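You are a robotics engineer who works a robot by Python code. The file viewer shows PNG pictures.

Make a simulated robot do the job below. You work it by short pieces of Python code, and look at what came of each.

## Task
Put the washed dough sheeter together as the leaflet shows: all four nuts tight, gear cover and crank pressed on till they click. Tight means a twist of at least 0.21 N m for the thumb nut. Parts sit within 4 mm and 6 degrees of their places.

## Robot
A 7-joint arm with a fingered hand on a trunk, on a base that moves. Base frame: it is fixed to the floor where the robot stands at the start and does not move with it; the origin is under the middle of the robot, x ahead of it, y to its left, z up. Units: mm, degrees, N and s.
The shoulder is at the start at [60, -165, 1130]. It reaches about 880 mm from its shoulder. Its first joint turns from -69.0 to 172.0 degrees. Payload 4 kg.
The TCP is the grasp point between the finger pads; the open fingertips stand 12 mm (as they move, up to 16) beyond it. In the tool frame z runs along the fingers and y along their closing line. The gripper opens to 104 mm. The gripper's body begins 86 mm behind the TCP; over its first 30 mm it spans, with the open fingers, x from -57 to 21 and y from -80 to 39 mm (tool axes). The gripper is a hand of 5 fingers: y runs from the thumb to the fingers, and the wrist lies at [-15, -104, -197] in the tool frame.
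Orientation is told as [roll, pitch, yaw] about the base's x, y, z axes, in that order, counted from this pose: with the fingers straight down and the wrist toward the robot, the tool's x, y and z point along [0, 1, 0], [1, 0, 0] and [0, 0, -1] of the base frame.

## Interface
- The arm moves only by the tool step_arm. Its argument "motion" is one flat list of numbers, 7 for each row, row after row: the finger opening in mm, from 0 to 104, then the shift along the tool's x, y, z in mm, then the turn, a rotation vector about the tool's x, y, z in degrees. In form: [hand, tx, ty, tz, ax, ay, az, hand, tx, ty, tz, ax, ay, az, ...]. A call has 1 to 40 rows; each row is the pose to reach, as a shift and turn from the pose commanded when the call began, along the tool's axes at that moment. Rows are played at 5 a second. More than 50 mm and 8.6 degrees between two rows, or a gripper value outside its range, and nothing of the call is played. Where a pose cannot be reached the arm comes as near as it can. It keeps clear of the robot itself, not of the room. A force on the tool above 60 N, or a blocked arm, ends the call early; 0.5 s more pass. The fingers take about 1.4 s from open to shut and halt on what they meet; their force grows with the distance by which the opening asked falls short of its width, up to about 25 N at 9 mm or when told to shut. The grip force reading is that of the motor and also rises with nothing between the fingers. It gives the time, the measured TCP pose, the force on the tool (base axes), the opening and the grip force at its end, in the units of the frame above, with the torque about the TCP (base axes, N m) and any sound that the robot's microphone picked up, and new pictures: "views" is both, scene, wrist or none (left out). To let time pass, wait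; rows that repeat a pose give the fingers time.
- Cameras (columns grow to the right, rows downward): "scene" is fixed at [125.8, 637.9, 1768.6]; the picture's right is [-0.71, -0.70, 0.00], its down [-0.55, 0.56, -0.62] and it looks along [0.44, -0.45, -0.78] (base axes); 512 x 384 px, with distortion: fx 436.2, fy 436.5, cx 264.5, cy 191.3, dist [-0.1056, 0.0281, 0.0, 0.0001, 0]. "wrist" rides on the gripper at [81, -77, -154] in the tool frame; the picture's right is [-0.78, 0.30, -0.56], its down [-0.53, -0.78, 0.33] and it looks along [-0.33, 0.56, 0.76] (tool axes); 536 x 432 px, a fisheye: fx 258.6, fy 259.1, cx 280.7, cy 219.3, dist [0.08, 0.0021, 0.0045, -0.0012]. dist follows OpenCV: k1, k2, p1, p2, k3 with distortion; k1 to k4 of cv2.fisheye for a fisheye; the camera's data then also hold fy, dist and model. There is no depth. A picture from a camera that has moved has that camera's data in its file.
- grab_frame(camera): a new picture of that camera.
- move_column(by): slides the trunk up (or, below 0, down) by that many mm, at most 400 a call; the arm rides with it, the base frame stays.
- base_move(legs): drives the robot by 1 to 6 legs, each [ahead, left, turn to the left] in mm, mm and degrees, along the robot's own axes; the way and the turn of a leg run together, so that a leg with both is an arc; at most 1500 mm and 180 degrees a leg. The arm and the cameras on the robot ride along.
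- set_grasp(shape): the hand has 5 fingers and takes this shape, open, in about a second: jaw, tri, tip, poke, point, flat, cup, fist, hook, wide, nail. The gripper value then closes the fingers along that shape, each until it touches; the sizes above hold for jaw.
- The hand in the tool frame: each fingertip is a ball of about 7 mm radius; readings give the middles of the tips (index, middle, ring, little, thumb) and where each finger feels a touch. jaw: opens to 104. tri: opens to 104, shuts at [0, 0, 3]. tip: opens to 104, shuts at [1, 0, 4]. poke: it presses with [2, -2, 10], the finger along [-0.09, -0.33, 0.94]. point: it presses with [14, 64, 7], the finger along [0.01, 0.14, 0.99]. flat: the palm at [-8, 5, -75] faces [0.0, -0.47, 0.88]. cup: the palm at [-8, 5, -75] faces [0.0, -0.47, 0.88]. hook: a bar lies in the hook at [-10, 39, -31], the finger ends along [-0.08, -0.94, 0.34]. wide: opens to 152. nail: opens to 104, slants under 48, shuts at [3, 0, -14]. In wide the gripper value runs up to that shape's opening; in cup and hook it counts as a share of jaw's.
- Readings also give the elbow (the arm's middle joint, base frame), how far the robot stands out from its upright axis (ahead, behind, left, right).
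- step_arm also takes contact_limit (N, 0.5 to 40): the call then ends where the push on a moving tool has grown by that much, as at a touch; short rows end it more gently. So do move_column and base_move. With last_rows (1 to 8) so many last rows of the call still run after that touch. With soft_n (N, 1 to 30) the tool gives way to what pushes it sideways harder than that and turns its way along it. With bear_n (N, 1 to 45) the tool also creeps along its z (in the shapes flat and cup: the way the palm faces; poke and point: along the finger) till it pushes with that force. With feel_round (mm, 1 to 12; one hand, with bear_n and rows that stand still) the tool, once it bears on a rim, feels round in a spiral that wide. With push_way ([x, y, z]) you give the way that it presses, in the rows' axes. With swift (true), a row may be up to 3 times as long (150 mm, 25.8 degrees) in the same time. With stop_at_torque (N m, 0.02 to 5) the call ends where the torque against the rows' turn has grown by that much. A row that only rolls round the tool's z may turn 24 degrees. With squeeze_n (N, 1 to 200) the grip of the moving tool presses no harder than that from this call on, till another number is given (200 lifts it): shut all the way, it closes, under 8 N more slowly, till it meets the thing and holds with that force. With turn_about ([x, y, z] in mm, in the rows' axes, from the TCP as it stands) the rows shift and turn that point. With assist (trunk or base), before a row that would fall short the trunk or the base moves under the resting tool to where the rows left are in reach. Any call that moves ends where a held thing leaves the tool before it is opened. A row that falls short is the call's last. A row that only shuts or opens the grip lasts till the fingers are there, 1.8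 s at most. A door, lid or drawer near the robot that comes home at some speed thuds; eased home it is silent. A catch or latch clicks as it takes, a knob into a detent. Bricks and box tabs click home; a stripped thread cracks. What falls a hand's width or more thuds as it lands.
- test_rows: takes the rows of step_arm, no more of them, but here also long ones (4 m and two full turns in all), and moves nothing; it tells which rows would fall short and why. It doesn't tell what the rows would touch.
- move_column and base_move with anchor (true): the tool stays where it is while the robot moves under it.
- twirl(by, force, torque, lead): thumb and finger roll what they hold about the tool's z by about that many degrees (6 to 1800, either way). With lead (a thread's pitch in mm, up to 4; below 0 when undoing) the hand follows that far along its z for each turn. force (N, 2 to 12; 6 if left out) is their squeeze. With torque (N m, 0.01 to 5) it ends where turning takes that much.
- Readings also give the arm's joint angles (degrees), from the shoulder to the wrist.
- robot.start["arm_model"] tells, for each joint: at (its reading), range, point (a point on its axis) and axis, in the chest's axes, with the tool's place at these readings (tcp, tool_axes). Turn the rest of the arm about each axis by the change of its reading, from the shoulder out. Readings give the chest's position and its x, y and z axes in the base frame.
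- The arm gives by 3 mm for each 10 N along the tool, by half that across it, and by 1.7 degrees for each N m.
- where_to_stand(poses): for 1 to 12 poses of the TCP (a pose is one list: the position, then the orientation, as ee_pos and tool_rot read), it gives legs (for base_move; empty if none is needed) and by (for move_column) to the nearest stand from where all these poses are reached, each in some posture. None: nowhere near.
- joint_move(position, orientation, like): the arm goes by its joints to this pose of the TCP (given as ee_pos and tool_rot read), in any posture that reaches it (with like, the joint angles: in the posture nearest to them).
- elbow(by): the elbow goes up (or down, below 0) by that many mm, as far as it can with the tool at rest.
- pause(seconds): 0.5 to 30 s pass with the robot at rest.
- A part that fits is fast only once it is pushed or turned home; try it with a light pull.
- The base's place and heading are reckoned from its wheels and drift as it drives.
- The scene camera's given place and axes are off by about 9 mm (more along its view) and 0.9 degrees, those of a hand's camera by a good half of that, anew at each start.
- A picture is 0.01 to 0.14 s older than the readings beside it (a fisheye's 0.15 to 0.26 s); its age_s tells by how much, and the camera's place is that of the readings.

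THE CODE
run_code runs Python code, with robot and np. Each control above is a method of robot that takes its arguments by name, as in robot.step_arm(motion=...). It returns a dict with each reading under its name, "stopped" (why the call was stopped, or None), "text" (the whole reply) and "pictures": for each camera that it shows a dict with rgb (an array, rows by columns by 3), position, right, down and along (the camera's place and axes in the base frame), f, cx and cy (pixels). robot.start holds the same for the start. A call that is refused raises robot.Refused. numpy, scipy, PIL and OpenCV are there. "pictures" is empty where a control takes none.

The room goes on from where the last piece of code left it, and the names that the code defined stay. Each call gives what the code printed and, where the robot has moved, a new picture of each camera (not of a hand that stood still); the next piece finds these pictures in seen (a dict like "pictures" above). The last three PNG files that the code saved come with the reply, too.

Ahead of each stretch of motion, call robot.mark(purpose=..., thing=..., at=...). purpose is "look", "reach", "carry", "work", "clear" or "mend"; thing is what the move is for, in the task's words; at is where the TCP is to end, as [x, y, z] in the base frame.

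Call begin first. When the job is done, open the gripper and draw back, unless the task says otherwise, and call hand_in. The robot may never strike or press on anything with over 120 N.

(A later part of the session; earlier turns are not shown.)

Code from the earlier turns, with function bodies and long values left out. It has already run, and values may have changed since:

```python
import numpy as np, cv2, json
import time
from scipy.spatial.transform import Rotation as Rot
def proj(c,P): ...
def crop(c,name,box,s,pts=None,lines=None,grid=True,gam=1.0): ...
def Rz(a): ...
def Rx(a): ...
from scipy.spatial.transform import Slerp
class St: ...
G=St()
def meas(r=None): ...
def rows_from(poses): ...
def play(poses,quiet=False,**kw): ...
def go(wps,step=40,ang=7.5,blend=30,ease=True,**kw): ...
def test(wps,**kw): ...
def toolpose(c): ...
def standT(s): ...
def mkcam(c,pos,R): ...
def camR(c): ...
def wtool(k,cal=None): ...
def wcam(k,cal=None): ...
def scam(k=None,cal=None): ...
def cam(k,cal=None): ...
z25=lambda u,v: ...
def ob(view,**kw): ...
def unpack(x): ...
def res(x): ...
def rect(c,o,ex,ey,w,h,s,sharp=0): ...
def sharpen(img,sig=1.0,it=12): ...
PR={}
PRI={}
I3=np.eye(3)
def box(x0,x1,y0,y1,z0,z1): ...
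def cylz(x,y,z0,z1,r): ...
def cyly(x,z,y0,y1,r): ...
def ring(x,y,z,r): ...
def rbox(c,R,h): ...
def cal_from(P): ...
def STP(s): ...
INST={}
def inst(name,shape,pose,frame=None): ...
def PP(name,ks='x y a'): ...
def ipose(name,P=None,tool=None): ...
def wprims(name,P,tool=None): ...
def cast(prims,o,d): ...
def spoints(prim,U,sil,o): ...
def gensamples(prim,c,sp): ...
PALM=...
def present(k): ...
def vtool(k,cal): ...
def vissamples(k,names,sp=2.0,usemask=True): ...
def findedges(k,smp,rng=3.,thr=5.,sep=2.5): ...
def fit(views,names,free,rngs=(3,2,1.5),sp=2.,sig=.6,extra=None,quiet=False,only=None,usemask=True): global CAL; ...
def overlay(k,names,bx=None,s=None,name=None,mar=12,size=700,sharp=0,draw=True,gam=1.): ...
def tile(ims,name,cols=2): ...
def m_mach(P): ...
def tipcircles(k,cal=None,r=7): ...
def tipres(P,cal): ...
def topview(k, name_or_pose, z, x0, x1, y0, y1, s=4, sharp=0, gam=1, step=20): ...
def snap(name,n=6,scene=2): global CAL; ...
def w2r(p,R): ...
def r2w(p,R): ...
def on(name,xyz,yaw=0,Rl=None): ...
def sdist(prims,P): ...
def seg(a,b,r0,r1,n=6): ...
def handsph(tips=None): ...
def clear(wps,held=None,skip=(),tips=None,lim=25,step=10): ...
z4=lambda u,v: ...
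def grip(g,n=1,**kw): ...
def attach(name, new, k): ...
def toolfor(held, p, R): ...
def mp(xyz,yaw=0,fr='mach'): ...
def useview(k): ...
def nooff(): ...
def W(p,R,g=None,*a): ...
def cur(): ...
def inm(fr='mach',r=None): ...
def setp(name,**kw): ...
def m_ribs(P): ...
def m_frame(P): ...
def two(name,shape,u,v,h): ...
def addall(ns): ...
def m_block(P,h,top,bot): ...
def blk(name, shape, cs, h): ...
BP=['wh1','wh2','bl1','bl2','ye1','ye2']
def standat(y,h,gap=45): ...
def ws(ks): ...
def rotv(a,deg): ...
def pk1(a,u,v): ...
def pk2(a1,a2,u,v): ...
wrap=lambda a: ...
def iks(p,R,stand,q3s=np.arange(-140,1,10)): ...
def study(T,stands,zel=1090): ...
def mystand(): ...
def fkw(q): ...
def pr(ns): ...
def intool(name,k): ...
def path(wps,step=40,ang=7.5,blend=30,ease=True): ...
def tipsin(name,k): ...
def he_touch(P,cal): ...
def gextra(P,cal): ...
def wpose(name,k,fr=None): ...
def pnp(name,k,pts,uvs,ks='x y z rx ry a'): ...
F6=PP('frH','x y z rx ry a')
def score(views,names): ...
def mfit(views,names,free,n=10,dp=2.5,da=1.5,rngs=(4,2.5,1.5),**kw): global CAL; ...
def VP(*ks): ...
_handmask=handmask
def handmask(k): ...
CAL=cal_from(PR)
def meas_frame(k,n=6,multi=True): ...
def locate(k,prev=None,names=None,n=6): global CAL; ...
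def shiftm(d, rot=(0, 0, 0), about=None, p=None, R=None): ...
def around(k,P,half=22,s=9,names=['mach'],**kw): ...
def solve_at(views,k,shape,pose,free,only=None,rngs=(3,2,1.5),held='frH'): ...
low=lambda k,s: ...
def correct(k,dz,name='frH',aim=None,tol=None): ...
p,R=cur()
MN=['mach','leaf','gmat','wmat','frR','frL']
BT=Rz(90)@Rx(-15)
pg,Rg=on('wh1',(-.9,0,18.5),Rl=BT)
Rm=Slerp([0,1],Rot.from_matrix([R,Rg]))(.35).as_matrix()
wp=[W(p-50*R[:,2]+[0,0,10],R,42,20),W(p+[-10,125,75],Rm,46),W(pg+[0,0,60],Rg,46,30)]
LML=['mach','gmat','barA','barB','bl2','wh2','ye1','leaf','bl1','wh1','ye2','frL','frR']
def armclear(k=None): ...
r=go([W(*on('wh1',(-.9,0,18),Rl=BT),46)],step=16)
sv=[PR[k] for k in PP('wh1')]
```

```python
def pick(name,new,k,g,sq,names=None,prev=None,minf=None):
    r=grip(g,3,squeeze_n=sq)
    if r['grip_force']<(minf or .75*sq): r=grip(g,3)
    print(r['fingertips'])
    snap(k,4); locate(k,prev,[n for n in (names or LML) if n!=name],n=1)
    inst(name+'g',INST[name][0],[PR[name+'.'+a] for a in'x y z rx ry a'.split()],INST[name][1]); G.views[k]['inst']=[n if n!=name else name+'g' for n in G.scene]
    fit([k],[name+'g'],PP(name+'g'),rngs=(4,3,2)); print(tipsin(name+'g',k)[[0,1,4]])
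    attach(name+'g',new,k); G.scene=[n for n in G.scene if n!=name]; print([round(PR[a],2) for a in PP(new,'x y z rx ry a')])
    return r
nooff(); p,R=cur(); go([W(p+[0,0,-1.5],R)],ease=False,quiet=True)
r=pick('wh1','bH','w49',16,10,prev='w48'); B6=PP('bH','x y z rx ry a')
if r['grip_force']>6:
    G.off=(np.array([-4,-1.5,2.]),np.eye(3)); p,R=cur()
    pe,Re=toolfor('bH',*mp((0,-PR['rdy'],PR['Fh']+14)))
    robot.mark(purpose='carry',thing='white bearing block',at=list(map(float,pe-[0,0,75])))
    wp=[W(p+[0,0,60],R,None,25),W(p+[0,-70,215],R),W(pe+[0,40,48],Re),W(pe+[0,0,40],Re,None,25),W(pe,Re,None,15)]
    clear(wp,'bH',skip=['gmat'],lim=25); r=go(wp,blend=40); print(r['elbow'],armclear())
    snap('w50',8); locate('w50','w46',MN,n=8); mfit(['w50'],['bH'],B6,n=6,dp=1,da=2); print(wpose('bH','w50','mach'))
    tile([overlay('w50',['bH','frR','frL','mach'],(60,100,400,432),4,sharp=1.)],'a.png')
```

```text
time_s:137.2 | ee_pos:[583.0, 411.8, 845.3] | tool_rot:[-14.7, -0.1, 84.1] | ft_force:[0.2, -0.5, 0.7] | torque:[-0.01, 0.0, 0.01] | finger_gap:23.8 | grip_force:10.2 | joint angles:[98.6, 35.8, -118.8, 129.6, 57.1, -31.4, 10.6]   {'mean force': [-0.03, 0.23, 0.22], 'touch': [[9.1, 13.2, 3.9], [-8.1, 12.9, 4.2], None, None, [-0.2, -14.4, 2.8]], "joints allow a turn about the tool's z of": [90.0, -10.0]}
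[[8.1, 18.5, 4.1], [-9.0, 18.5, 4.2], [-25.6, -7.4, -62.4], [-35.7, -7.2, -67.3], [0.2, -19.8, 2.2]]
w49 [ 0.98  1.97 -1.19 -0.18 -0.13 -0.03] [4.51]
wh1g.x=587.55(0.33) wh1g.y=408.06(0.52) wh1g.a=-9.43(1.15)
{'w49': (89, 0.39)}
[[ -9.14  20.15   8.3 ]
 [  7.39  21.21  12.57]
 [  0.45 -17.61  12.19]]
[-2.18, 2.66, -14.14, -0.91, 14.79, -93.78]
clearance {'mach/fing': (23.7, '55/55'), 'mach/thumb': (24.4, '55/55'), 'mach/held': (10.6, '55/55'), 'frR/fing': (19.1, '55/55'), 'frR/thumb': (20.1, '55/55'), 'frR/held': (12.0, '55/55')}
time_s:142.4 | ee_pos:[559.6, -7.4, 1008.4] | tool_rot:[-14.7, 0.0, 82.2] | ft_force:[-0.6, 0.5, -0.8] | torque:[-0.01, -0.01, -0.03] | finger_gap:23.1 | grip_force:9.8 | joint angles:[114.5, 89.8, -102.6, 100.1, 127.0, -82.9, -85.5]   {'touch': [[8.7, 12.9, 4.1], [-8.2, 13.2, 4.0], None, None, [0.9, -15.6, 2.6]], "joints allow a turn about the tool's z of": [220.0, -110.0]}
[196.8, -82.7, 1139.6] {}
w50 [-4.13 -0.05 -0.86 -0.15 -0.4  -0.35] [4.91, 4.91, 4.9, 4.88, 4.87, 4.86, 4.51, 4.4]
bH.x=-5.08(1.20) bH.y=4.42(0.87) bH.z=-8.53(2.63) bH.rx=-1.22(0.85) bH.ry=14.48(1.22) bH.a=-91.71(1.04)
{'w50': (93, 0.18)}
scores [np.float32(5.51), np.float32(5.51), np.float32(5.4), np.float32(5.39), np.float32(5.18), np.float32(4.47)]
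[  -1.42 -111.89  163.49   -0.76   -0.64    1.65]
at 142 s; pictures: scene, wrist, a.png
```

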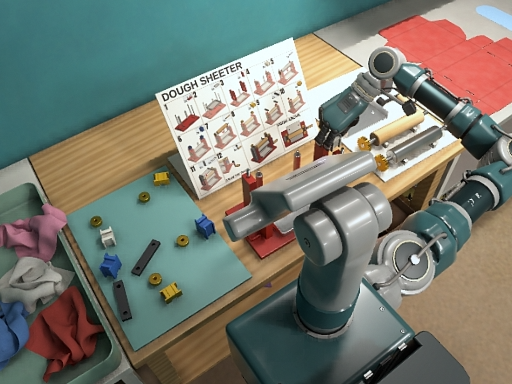

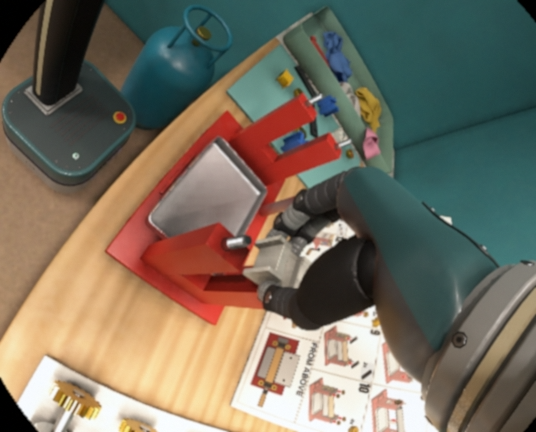

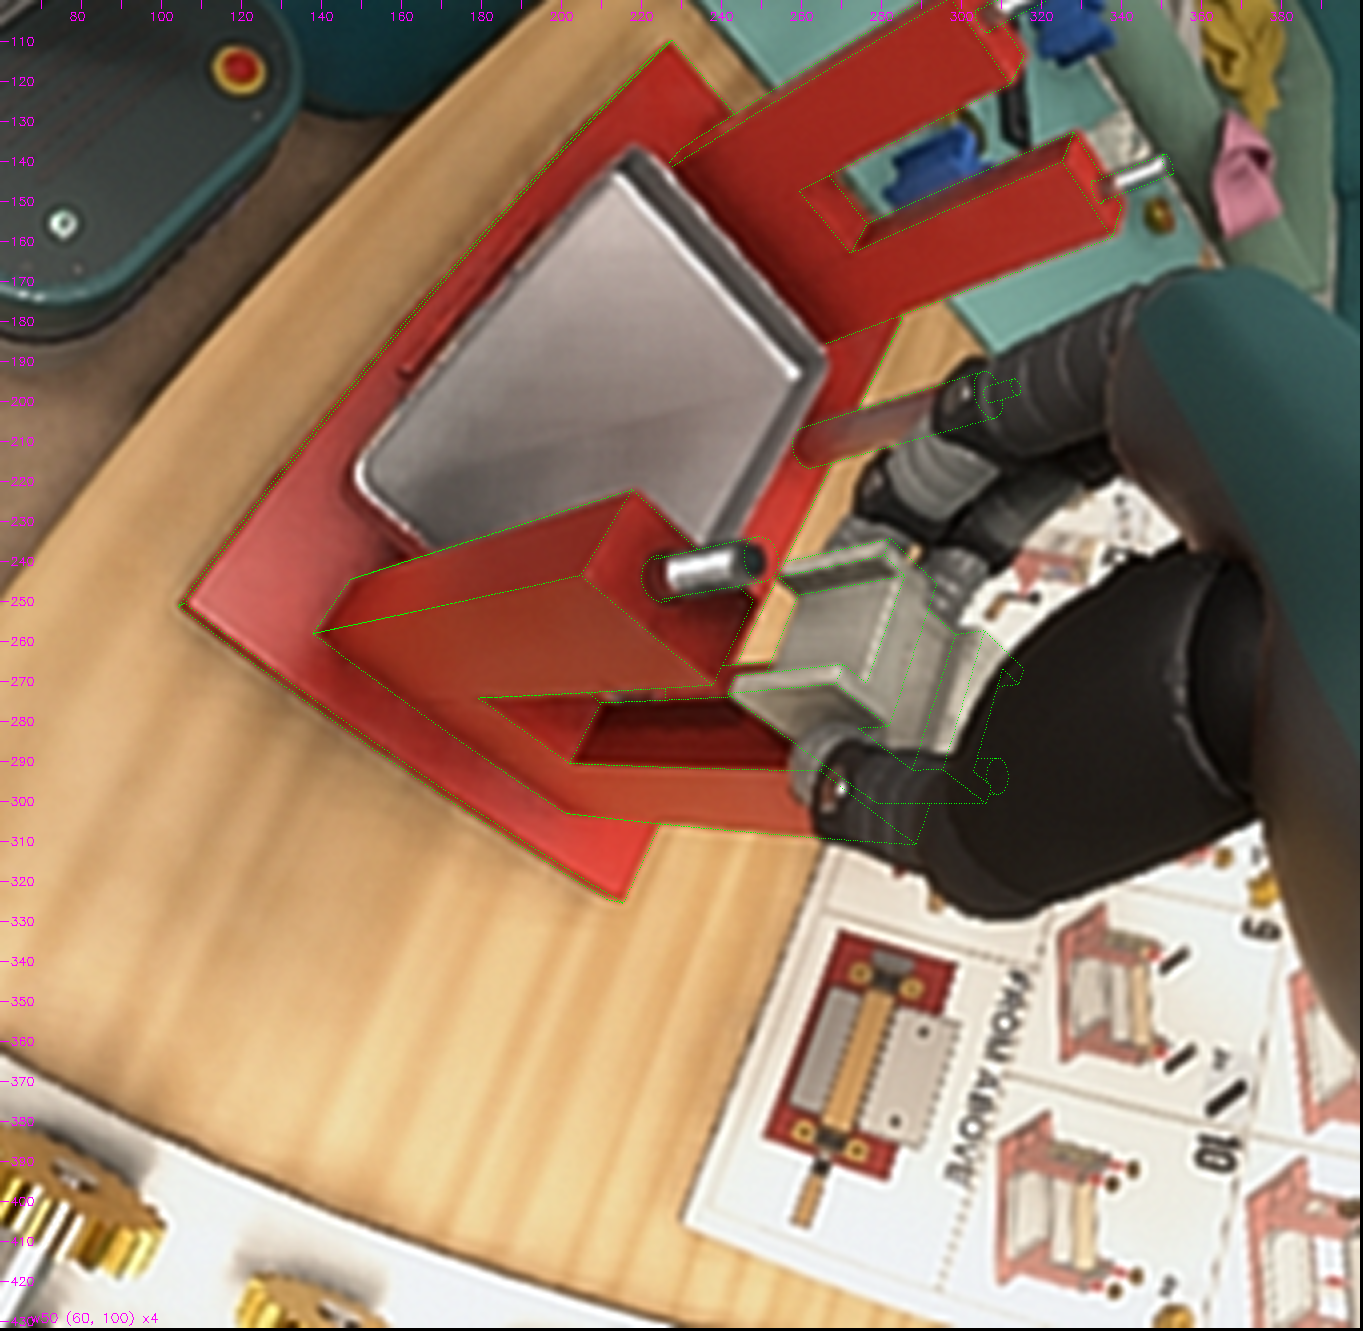

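```python
THB=np.array([(297,287),(302,270),(318,251),(345,238),(376,238),(376,310),(330,334),(303,332),(288,316)],float)
def handmask(k):
    if k=='S' or k.startswith('S:'): return np.zeros((384,512),np.uint8) if (k=='S' or not G.smask) else _handmask(k)
    v=G.views[k]; tips=np.array(v['r']['fingertips'])
    if v['r']['shape'] in('wide',) or tips[4][1]<-45: return _handmask(k)
    p,R=wtool(k); c=cam(k); m=np.zeros((432,536),np.uint8); sph=Rot.random(60,random_state=0).apply([0,0,1])
    def hull(items,extra=None):
        q=np.vstack([proj(c,p+(np.array(a)+sph*r)@R.T) for a,r in items])
        if extra is not None: q=np.vstack([q,extra])
        cv2.fillConvexPoly(m,cv2.convexHull(np.round(q).astype(np.int32)),1)
    cv2.fillPoly(m,[PALM.astype(np.int32)],1); cv2.fillPoly(m,[THB.astype(np.int32)],1)
    t=tips[4]; d=(-20-t[1])*1.0
    hull([(t+[0,-1,0],7.5),(t+[0,-8,-8],8)],np.array([(298,288+d),(288,316+d)]))
    for t in tips[:4]:
        if t[2]>-30: hull([(t+[0,5,-4],6),(t+[0,20,-22],9.5)],np.array([(345,170),(338,210)]))
    yy,xx=np.mgrid[:432,:536]; m[np.hypot(xx-275,yy-218)>305]=1
    return cv2.dilate(m,np.ones((3,3),np.uint8))
BV=['w2','w13','w14','w30','w36','w41','w46','w50']
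for n in['frL','frR']:
    for a in 'xya': PRI[n+'.'+a]=(PR[n+'.'+a],.5)
fit(BV,['mach','frR','frL','leaf'],VP(*BV)+PP('frL')+PP('frR')+'Fw Ft Fh Fs Fb rh rr'.split(),sp=3,rngs=(2,1.5),quiet=True); pr(PP('frL')+PP('frR')+'Fw Ft Fh Fs Fb rh rr'.split()); print(CAL['v']['w50'])
def touchmid(rs):
    return np.mean([(np.mean([t[1] for t in r['touch'][:4] if t])+r['touch'][4][1])/2 for r in rs])
def inhand(name,views,mid,zc,n=4,sgz=1.2,ks='x y z rx ry a'):
    # fit a held block; 'mid' is the touch midpoint along the closing line, zc the pads' height on the part
    def ex(P,cal):
        p,R=ipose(name,P,(np.zeros(3),I3)); c=p+R@[0,0,zc]
        return [(c[1]-mid)/.35,(((np.array([0,mid,3.5])-p)@R)[2]-zc)/sgz]
    mfit(views,[name],PP(name,ks),n=n,dp=1,da=1.5,rngs=(3,2),extra=ex)
mid=touchmid([G.views[k]['r'] for k in['w49','w50']]); print(mid)
G.views['w49']['inst']=[n if n!='wh1g' else 'bH' for n in G.views['w49']['inst']]
inhand('bH',['w49','w50'],mid,14); print(tipsin('bH','w50')[[0,1,4]]); print(wpose('bH','w50','frR'))
im=overlay('w50',['bH','frR'],(195,205,325,320),8,sharp=1.); tile([im,overlay('w49',['bH'],(225,215,325,320),8,sharp=1.,gam=.7)],'a.png')
```

```text
frL.x=0.29 frL.y=110.56 frL.a=-0.03 frR.x=0.82 frR.y=-110.51 frR.a=0.22 Fw=49.56 Ft=9.70 Fh=151.36 Fs=15.84 Fb=54.23 rh=176.35 rr=3.65
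[-2.49 -0.08 -0.36 -0.11 -0.1  -0.19]
-0.9749999999999996
bH.x=-0.83(0.37) bH.y=1.52(0.34) bH.z=-15.71(0.52) bH.rx=-0.10(0.63) bH.ry=12.61(0.53) bH.a=-89.60(0.49)
{'w49': (159, 0.61), 'w50': (199, 0.43)}
scores [np.float32(4.33), np.float32(4.31), np.float32(4.23), np.float32(3.92)]
[[ -9.78  19.46   9.65]
 [  7.15  18.93  13.22]
 [ -2.27 -19.4   12.79]]
[  3.74   3.41 157.8   -0.19  -2.22   3.63]
at 142 s; pictures: a.png
```

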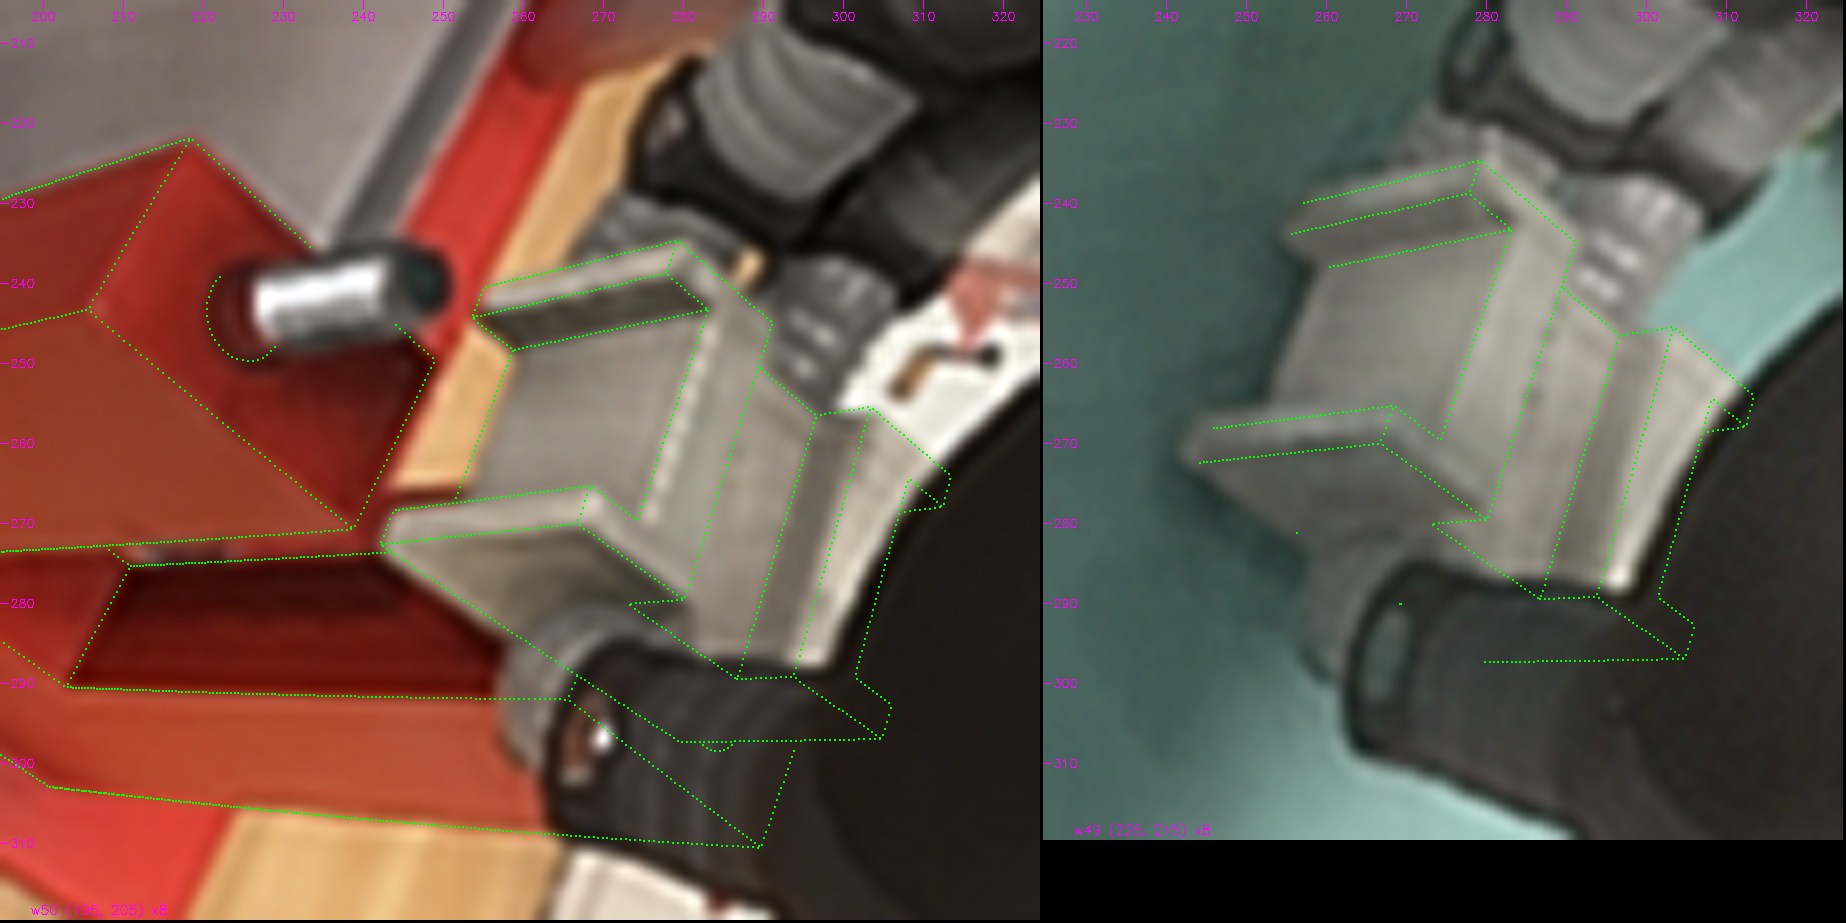

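```python
BV=['w2','w11','w13','w15','w16','w17','w22','w26','w37','w38','w47','w48']
PR['tab.z']-=2; 
for n in['gmat','wmat']: PR[n+'.z']=2.
for h in['hW','hB','hY','Bh']: PR[h]+=1.5
PR['Nh']=12.5
names=['mach','leaf','gmat','barA','barB','fr1','fr2','fr1d','fr1g']+BP
free=VP(*BV)+['tab.z','gmat.z']+sum([PP(n) for n in names[2:]],[])+'Kc Kw Kt Kg Kn Km Kd Ke hW hB hY Bl Bw Bh Bhr'.split()
t=time.time(); fit(['S']+BV,names,free,sp=3,rngs=(2.5,2,1.5),quiet=True); print(time.time()-t); pr(free[6*len(BV):])
for k in BV: print(k,CAL['v'][k])
tile([overlay('w48',['wh1'],(225,215,325,320),6,sharp=1.,gam=.7),overlay('w47',['wh1','ye1'],(185,190,290,305),6,sharp=1.,gam=.7),overlay('w26',['bl2'],size=600,sharp=1.,gam=.7)],'a.png',3)
```

```text
22.17653799057007
tab.z=827.02 gmat.z=1.36 gmat.x=754.36 gmat.y=430.60 gmat.a=-9.36 barA.x=678.10 barA.y=569.67 barA.a=-21.89 barB.x=731.24 barB.y=462.86 barB.a=-68.05 fr1.x=805.17 fr1.y=386.53 fr1.a=46.65 fr2.x=934.62 fr2.y=381.58 fr2.a=91.62 fr1d.x=811.69 fr1d.y=396.03 fr1d.a=46.09 fr1g.x=809.94 fr1g.y=399.31 fr1g.a=40.79 wh1.x=586.90 wh1.y=410.07 wh1.a=-5.95 wh2.x=842.31 wh2.y=500.09 wh2.a=-22.03 bl1.x=684.55 bl1.y=308.89 bl1.a=-0.47 bl2.x=760.29 bl2.y=541.57 bl2.a=-55.42 ye1.x=608.51 ye1.y=477.11 ye1.a=83.68 ye2.x=902.60 ye2.y=285.88 ye2.a=55.18 Kc=15.19 Kw=20.88 Kt=13.92 Kg=10.52 Kn=7.47 Km=6.86 Kd=6.69 Ke=2.54 hW=28.14 hB=47.43 hY=23.00 Bl=50.23 Bw=11.68 Bh=9.73 Bhr=4.71
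w2 [ 0.4  -0.23 -0.3   0.04  0.1   0.07]
w11 [ 2.19  0.92 -0.23  0.01 -0.03  0.03]
w13 [ 1.21  1.18 -0.33  0.09  0.05  0.09]
w15 [-1.49  1.52 -0.08  0.11  0.14  0.02]
w16 [-0.27 -0.21  0.29 -0.06  0.08 -0.04]
w17 [ 0.12 -0.04 -0.46 -0.05  0.11 -0.08]
w22 [ 0.03 -0.67 -0.41 -0.09  0.06 -0.01]
w26 [ 0.37  0.68  2.03  0.28  0.32 -0.12]
w37 [ 1.98  0.05  4.84 -0.15  0.06 -0.11]
w38 [ 2.36  2.58  1.9  -0.24 -0.02 -0.07]
w47 [ 2.36  2.53  1.26 -0.06 -0.08 -0.02]
w48 [ 1.8   2.19  1.21 -0.16 -0.08  0.02]
at 142 s; pictures: a.png
```

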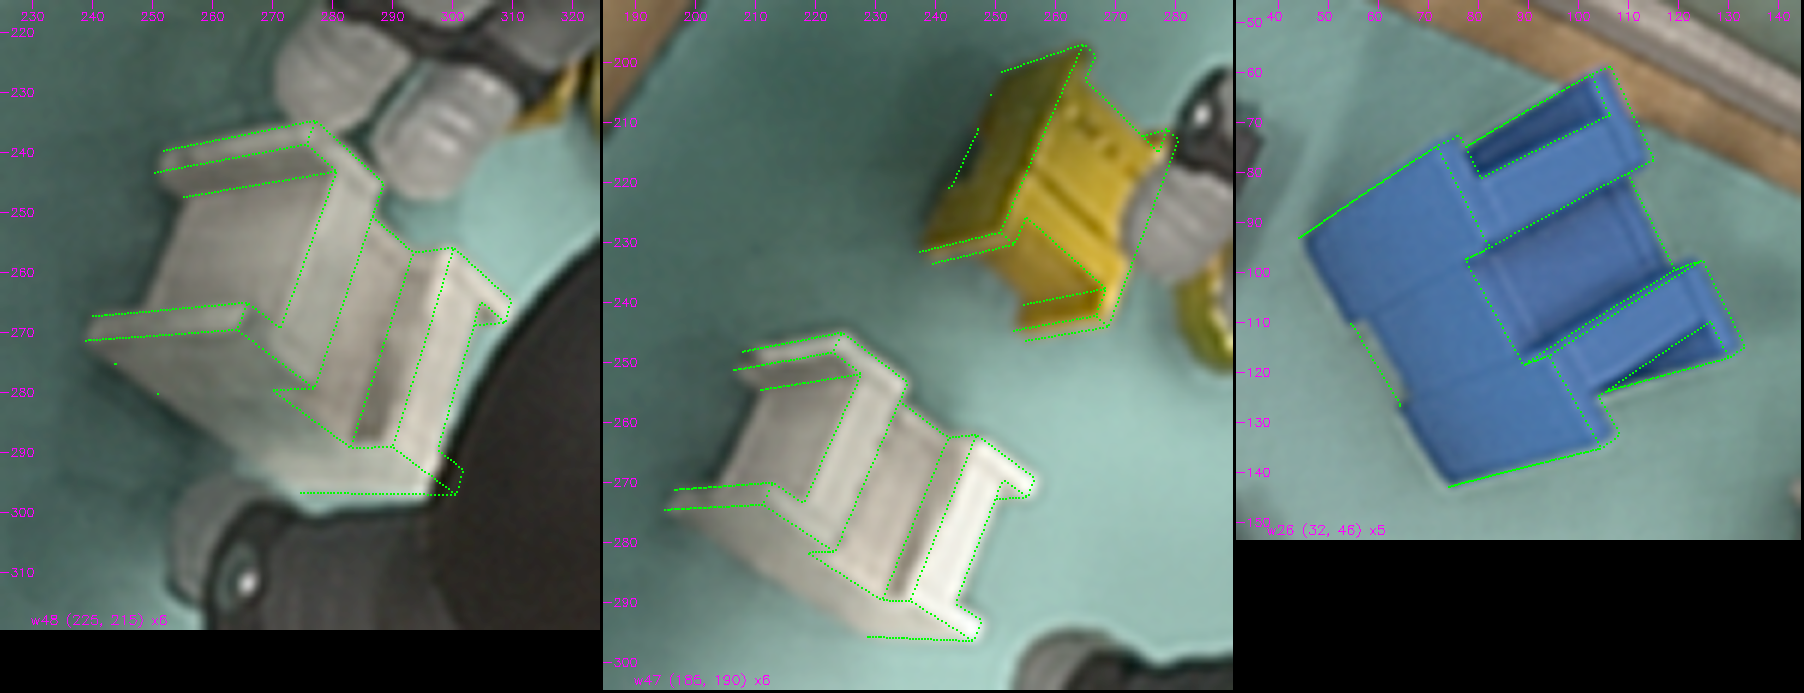

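```python
PR['Ke']=6.5
inhand('bH',['w49','w50'],mid,15.5,sgz=2,n=6); print(tipsin('bH','w50')[[0,1,4]]); print(wpose('bH','w50','frR'))
sv=dict(PR)
def ex(P,cal):
    p,R=ipose('bH',P,(np.zeros(3),I3)); return [((p+R@[0,0,15])[1]-mid)/.35]
fit(['w49','w50'],['bH'],B6+'hW Kw Kc Kt Kg Kn Kd'.split(),rngs=(2,1.5),extra=ex); print(wpose('bH','w50','frR'))
im=overlay('w50',['bH','frR'],(195,205,325,320),8,sharp=1.); PR.update(sv); tile([im,overlay('w50',['bH','frR'],(225,215,325,320),8,sharp=1.)],'a.png')
```

```text
bH.x=-0.95(0.35) bH.y=2.39(0.38) bH.z=-17.26(0.53) bH.rx=0.13(0.60) bH.ry=13.21(0.55) bH.a=-88.93(0.46)
{'w49': (132, 0.47), 'w50': (191, 0.28)}
scores [np.float32(4.23), np.float32(4.22), np.float32(4.18), np.float32(3.99), np.float32(3.97), np.float32(3.67)]
[[ -9.16  19.69  11.22]
 [  7.72  18.98  14.98]
 [ -2.13 -19.25  14.5 ]]
[  3.29   3.27 156.08  -0.12  -1.61   4.28]
bH.x=-1.31(0.41) bH.y=2.36(0.56) bH.z=-16.33(1.00) bH.rx=-1.34(0.91) bH.ry=13.21(0.89) bH.a=-90.39(0.84) hW=26.85(0.78) Kw=20.26(0.44) Kc=14.58(0.34) Kt=14.38(0.26) Kg=10.90(0.24) Kn=7.39(0.25) Kd=5.91(0.35)
{'w49': (132, 0.33), 'w50': (195, 0.26)}
[  3.11   2.89 156.99  -1.22  -1.61   2.86]
at 142 s; pictures: a.png
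```

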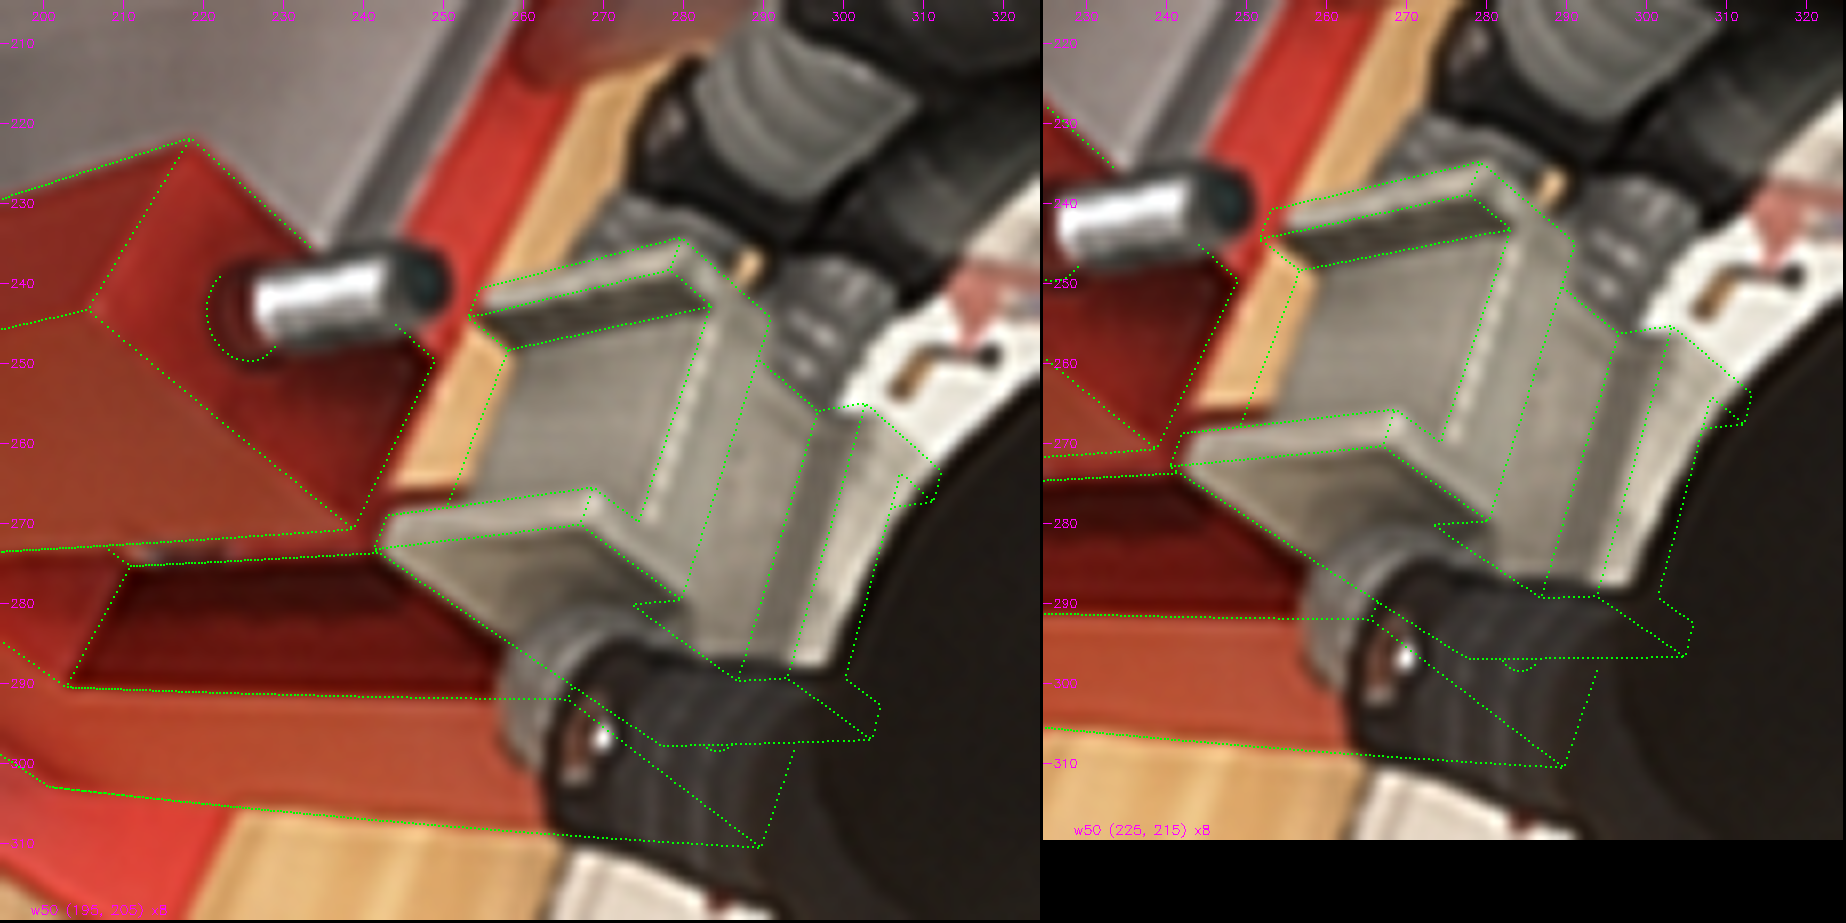

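```python
PR.update(hW=26.4,hB=46.4,hY=22,Kg=10.8,Kt=14.1,Kc=14.9,Kw=20.7,Kd=6.3,Ke=6,Bh=8.5); PR['tab.z']=828.2
for n in['gmat','wmat']: PR[n+'.z']=0.
inhand('bH',['w49','w50'],mid,14,sgz=2,n=4); m=wpose('bH','w50','frR'); print(m)
def align(name,k,fr,z,aim=(0,0,0),rx=False,step=3):
    useview(k); return go([W(*toolfor(name,*mp((aim[0],aim[1],z),aim[2],fr)))],step=step,ang=2,ease=False)
align('bH','w50','frR',PR['Fh']+4)
snap('w51',8); locate('w51','w50',MN,n=2); mid=touchmid([G.views[k]['r'] for k in['w49','w50','w51']])
inhand('bH',['w50','w51'],mid,14,sgz=2,n=2); print(mid,wpose('bH','w51','frR'))
tile([overlay('w51',['bH','frR'],(195,205,325,320),8,sharp=1.)],'a.png')
```

```text
bH.x=-1.14(0.36) bH.y=1.97(0.36) bH.z=-15.97(0.54) bH.rx=-0.86(0.58) bH.ry=13.14(0.54) bH.a=-89.60(0.47)
{'w49': (130, 0.38), 'w50': (200, 0.33)}
scores [np.float32(4.32), np.float32(4.31), np.float32(4.3), np.float32(4.17)]
[  3.38   3.08 157.44  -0.94  -1.69   3.63]
offset [-0.55 -0.18 -1.99] [ 0.08 -0.02 -0.2 ]
time_s:143.5 | ee_pos:[556.8, -9.8, 1005.6] | tool_rot:[-13.4, -0.9, 78.6] | ft_force:[1.0, -0.5, -0.4] | torque:[0.01, 0.0, 0.0] | finger_gap:21.3 | grip_force:10.5 | joint angles:[114.1, 90.7, -102.4, 100.4, 126.5, -82.0, -82.1]   {'touch': [[8.4, 13.5, 4.4], [-9.4, 12.5, 4.0], None, None, [0.4, -15.5, 3.2]], "joints allow a turn about the tool's z of": [220.0, -110.0]}
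w51 [-1.68  0.27  1.08 -0.37  0.03  0.05] [5.18, 5.17]
bH.x=-1.31(0.32) bH.y=1.81(0.31) bH.z=-16.41(0.51) bH.rx=-1.24(0.49) bH.ry=13.54(0.52) bH.a=-90.87(0.44)
{'w50': (201, 0.34), 'w51': (197, 0.4)}
scores [np.float32(5.07), np.float32(4.83)]
-1.0666666666666664 [  0.21   0.35 155.99  -0.54   0.19  -1.02]
at 144 s; pictures: scene, wrist, a.png
```

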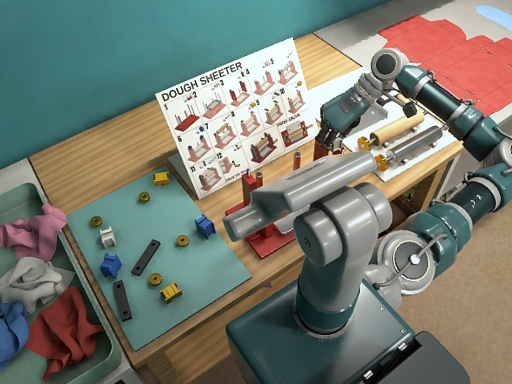

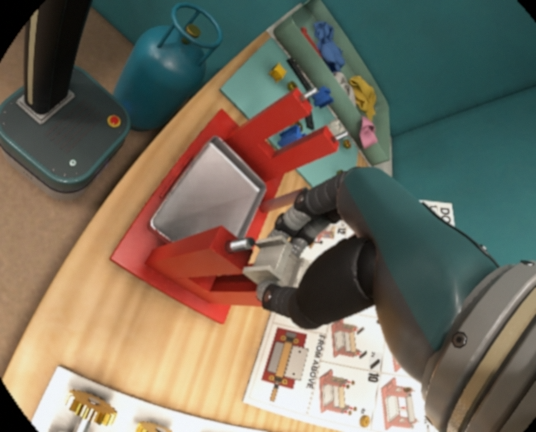

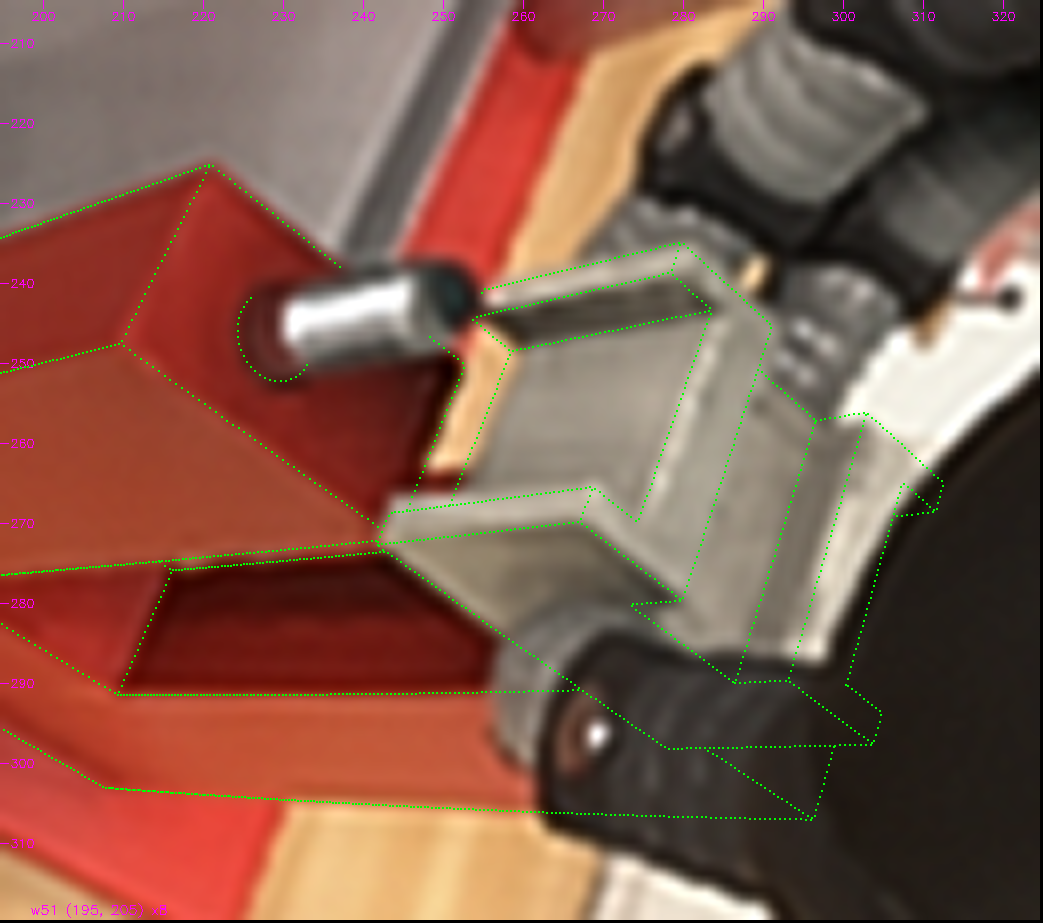

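```python
import inspect
im=overlay('w51',['bH','frR','mach'],(140,120,400,380),3.5,name='a.png')
im=overlay('w51',['bH'],(140,120,400,380),3.5,name='b.png',draw=False)
print({k:round(v,2) for k,v in PR.items() if '.' not in k and not k.startswith(('w','st','v','sc','he'))})
```

```text
{'rdx': 36.17, 'rdy': 110.52, 'rh': 176.35, 'rr': 3.65, 'px0': -84.04, 'px1': 85.17, 'py0': -135.41, 'py1': 160.19, 'pt': 10.24, 'pox': 70.52, 'poy': 60.27, 'por': 8.66, 'poh': 94.43, 'pinr': 3, 'pinh': 12, 'lw': 210.98, 'lh': 301.35, 'gw': 154.33, 'gl': 220.1, 'mt': 3, 'tx': 60, 'ty': 85, 'th': 24, 'tw': 2, 'fx': 40.69, 'fy': 84.33, 'fh': 22.73, 'fw': 3.6, 'ft': 5.0, 'fhr': 5.2, 'Rr': 21.91, 'Rl': 93.63, 'ar': 5, 'gr': 24.2, 'g0': 129.07, 'g1': 139.49, 'ae': -128, 'se': -150, 'cvx': 28.82, 'cvy': 12.2, 'cvh': 160.0, 'cvw': 2.5, 'lt': 1.5, 'kb': 51.02, 'kf': -74.09, 'ky': 87.26, 'kw': 3.66, 'kh': 6.76, 'kl': 39.59, 'ks': 28.26, 'ux': 30.92, 'uy': 153.5, 'uy0': 126.73, 'uw': 2.61, 'uh': 7.69, 'Fw': 49.56, 'Ft': 9.7, 'Fh': 151.36, 'Fs': 15.84, 'Fb': 54.23, 'Fhr': 4.23, 'Bl': 50.23, 'Bw': 11.68, 'Bh': 8.5, 'Bhr': 4.71, 'Nr': 14.27, 'Nh': 12.5, 'Nhr': 4, 'Kc': 14.9, 'Kw': 20.7, 'Kt': 14.1, 'Kg': 10.8, 'Kn': 7.47, 'Km': 6.86, 'Kd': 6.3, 'Ke': 6, 'hW': 26.4, 'hB': 46.4, 'hY': 22}
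at 144 s; pictures: a.png, b.png
```

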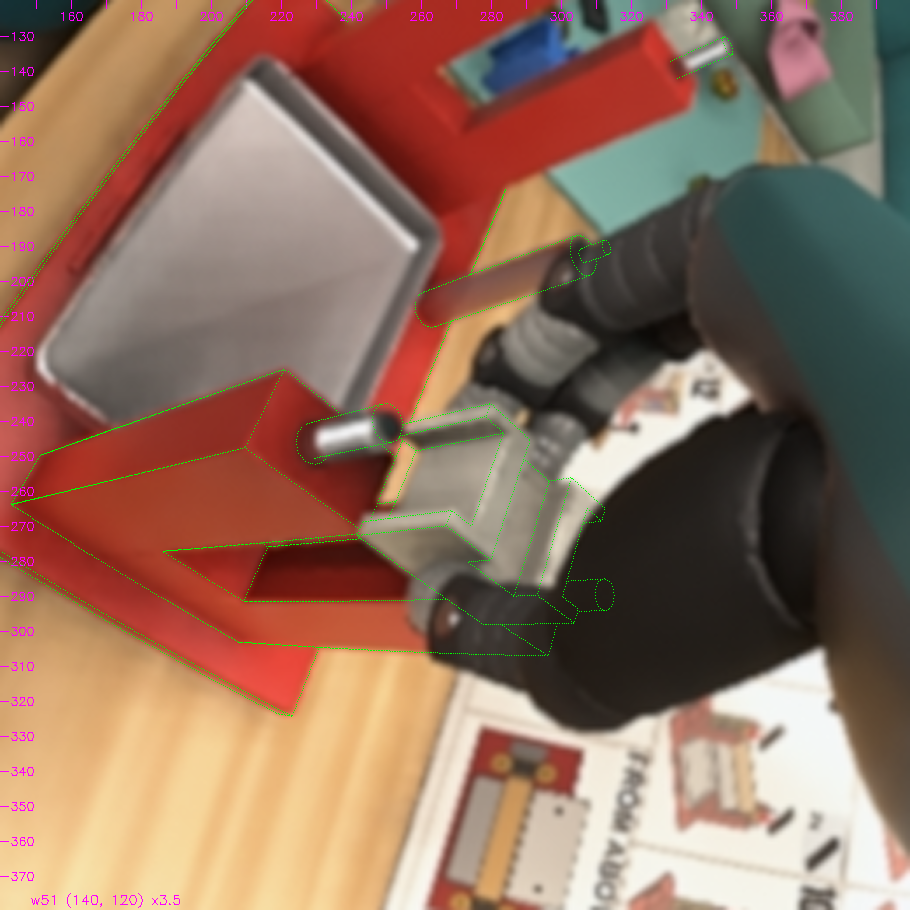

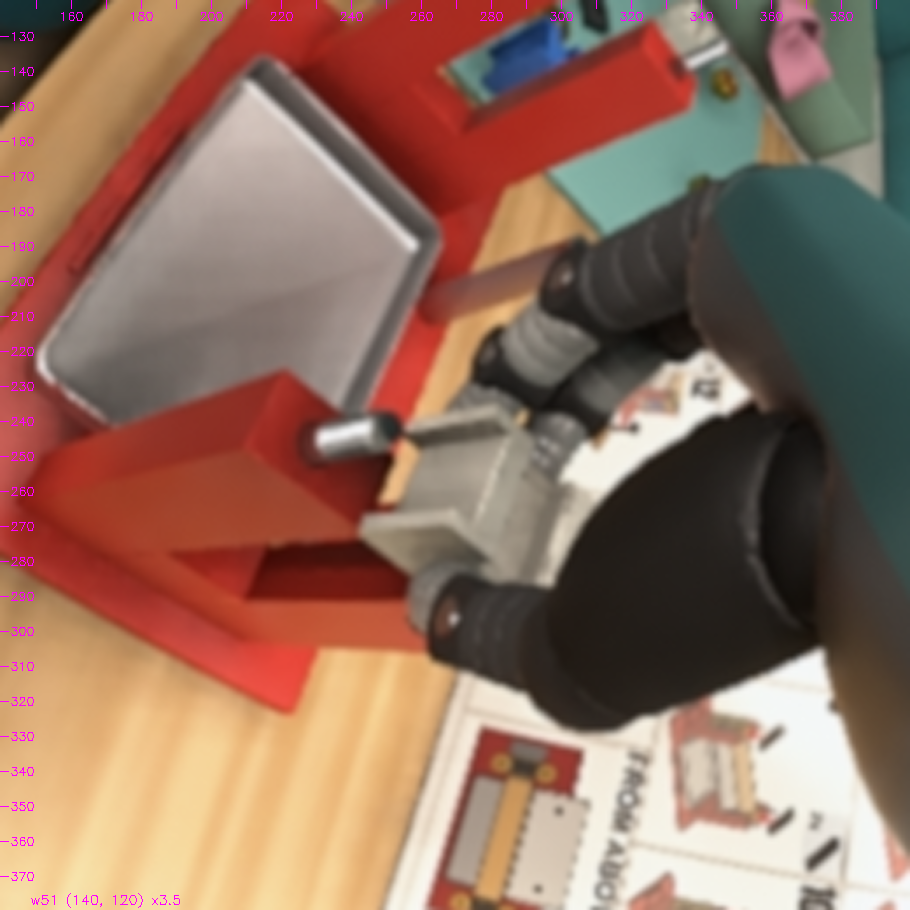

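```python
useview('w51')
p0=toolfor('bH',*mp((0,0,153.5),0,'frR')); p1=toolfor('bH',*mp((0,0,136),0,'frR'))
robot.mark(purpose='carry',thing='white bearing block',at=list(map(float,W(*toolfor('bH',*mp((0,0,100),0,'frR')))[0])))
r=go([W(*p0),W(*p1)],step=2.2,ease=False,blend=0,contact_limit=2.5)
print(inm('frR'))
snap('w52',4); locate('w52','w51',n=2); print(wpose('bH','w52','frR'))
im=overlay('w52',['bH','frR','mach'],(180,180,340,340),5,name='a.png')
```

```text
offset [-0.55  0.46 -0.98] [-0.4  -0.16  0.01]
time_s:145.2 | ee_pos:[556.0, -9.5, 1000.0] | tool_rot:[-13.5, -1.5, 79.6] | ft_force:[1.0, -0.3, -0.2] | torque:[-0.02, -0.02, -0.01] | finger_gap:21.3 | grip_force:9.7 | joint angles:[113.2, 91.1, -102.5, 100.2, 127.3, -81.7, -84.1] | STOP: stopped in row 6: the force on the tool changed by as much as was asked; the commanded pose now lies on the row's line, as far along as the tool got {'touch': [[7.9, 13.4, 4.2], [-9.2, 12.7, 4.9], None, None, [-0.5, -14.7, 3.0]], "joints allow a turn about the tool's z of": [220.0, -110.0], 'stopped in row 6': "the force on the tool changed by as much as was asked; the commanded pose now lies on the row's line, as far along as the tool got"}
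[ -0.22   1.64 166.05 -13.5   -1.5   90.77]
w52 [-2.44 -0.04  0.46 -0.18 -0.05 -0.21] [5.12, 5.1]
[ -0.17  -0.09 149.5    0.27  -0.01  -0.31]
at 145 s; pictures: scene, wrist, a.png
```

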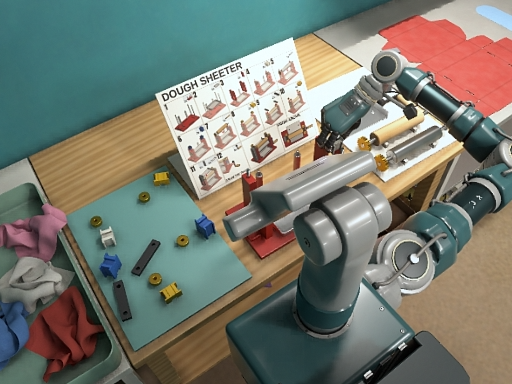

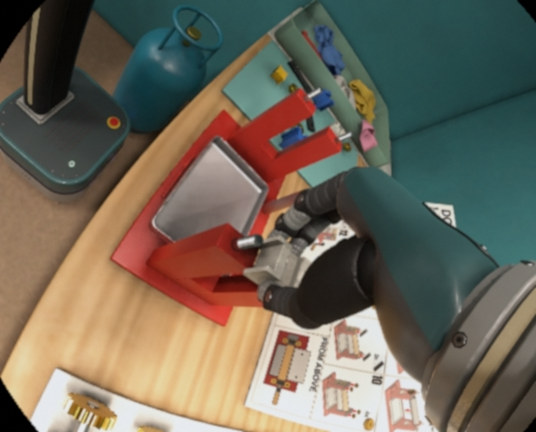

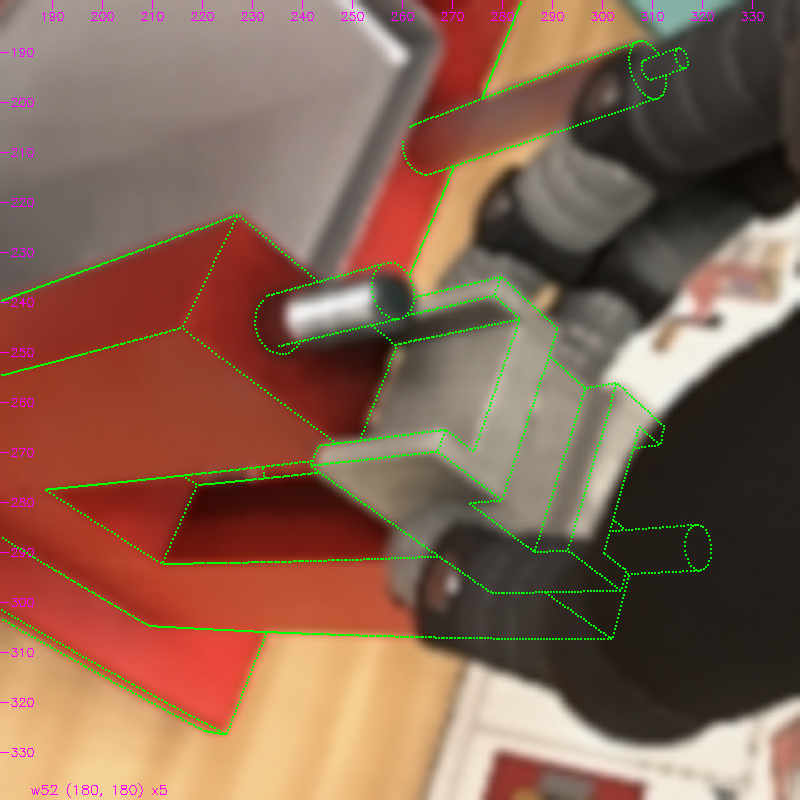

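```python
b=[PR[a] for a in B6]; print(b)
a1=crop(sharpen(G.views['w51']['rgb'],1.0),None,(225,220,315,310),9); a2=crop(sharpen(G.views['w52']['rgb'],1.0),None,(225,220,315,310),9)
tile([a1,a2],'a.png')
for z in (151.4,150,148.5):
    p,R=ipose('frR'); pm,Rm=ipose('mach')
    inst('tmp','white',[0,0,z,0,0,0],'frR'); sv=list(G.views['w52']['inst']); G.views['w52']['inst']=[n for n in sv if n!='bH']+['tmp']
    fit(['w52'],['tmp'],PP('tmp','x y rx ry a'),rngs=(3,2,1.5)); G.views['w52']['inst']=sv
    print(z,tipsin('tmp','w52')[[0,1,4]])
```

```text
[-1.306181915778238, 1.8094248574438248, -16.413381418738606, -1.2395177677521305, 13.542553329724774, -90.86511092512711]
tmp.x=-0.60(0.33) tmp.y=-1.26(0.29) tmp.rx=1.10(0.66) tmp.ry=-2.57(0.69) tmp.a=-1.28(0.51)
{'w52': (190, 0.24)}
151.4 [[ -8.16  20.15   8.96]
 [  7.84  20.72  12.58]
 [ -0.72 -17.85  11.62]]
tmp.x=0.61(0.35) tmp.y=-0.27(0.33) tmp.rx=1.11(0.69) tmp.ry=-2.68(0.71) tmp.a=-0.93(0.53)
{'w52': (197, 0.31)}
150 [[ -9.14  19.22  10.44]
 [  6.86  19.7   14.02]
 [ -1.94 -18.83  13.1 ]]
tmp.x=1.94(0.39) tmp.y=0.96(0.37) tmp.rx=1.54(0.72) tmp.ry=-2.77(0.76) tmp.a=-0.63(0.56)
{'w52': (195, 0.32)}
148.5 [[-10.27  18.15  11.9 ]
 [  5.75  18.56  15.45]
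 [ -3.26 -19.92  14.84]]
at 145 s; pictures: a.png
```

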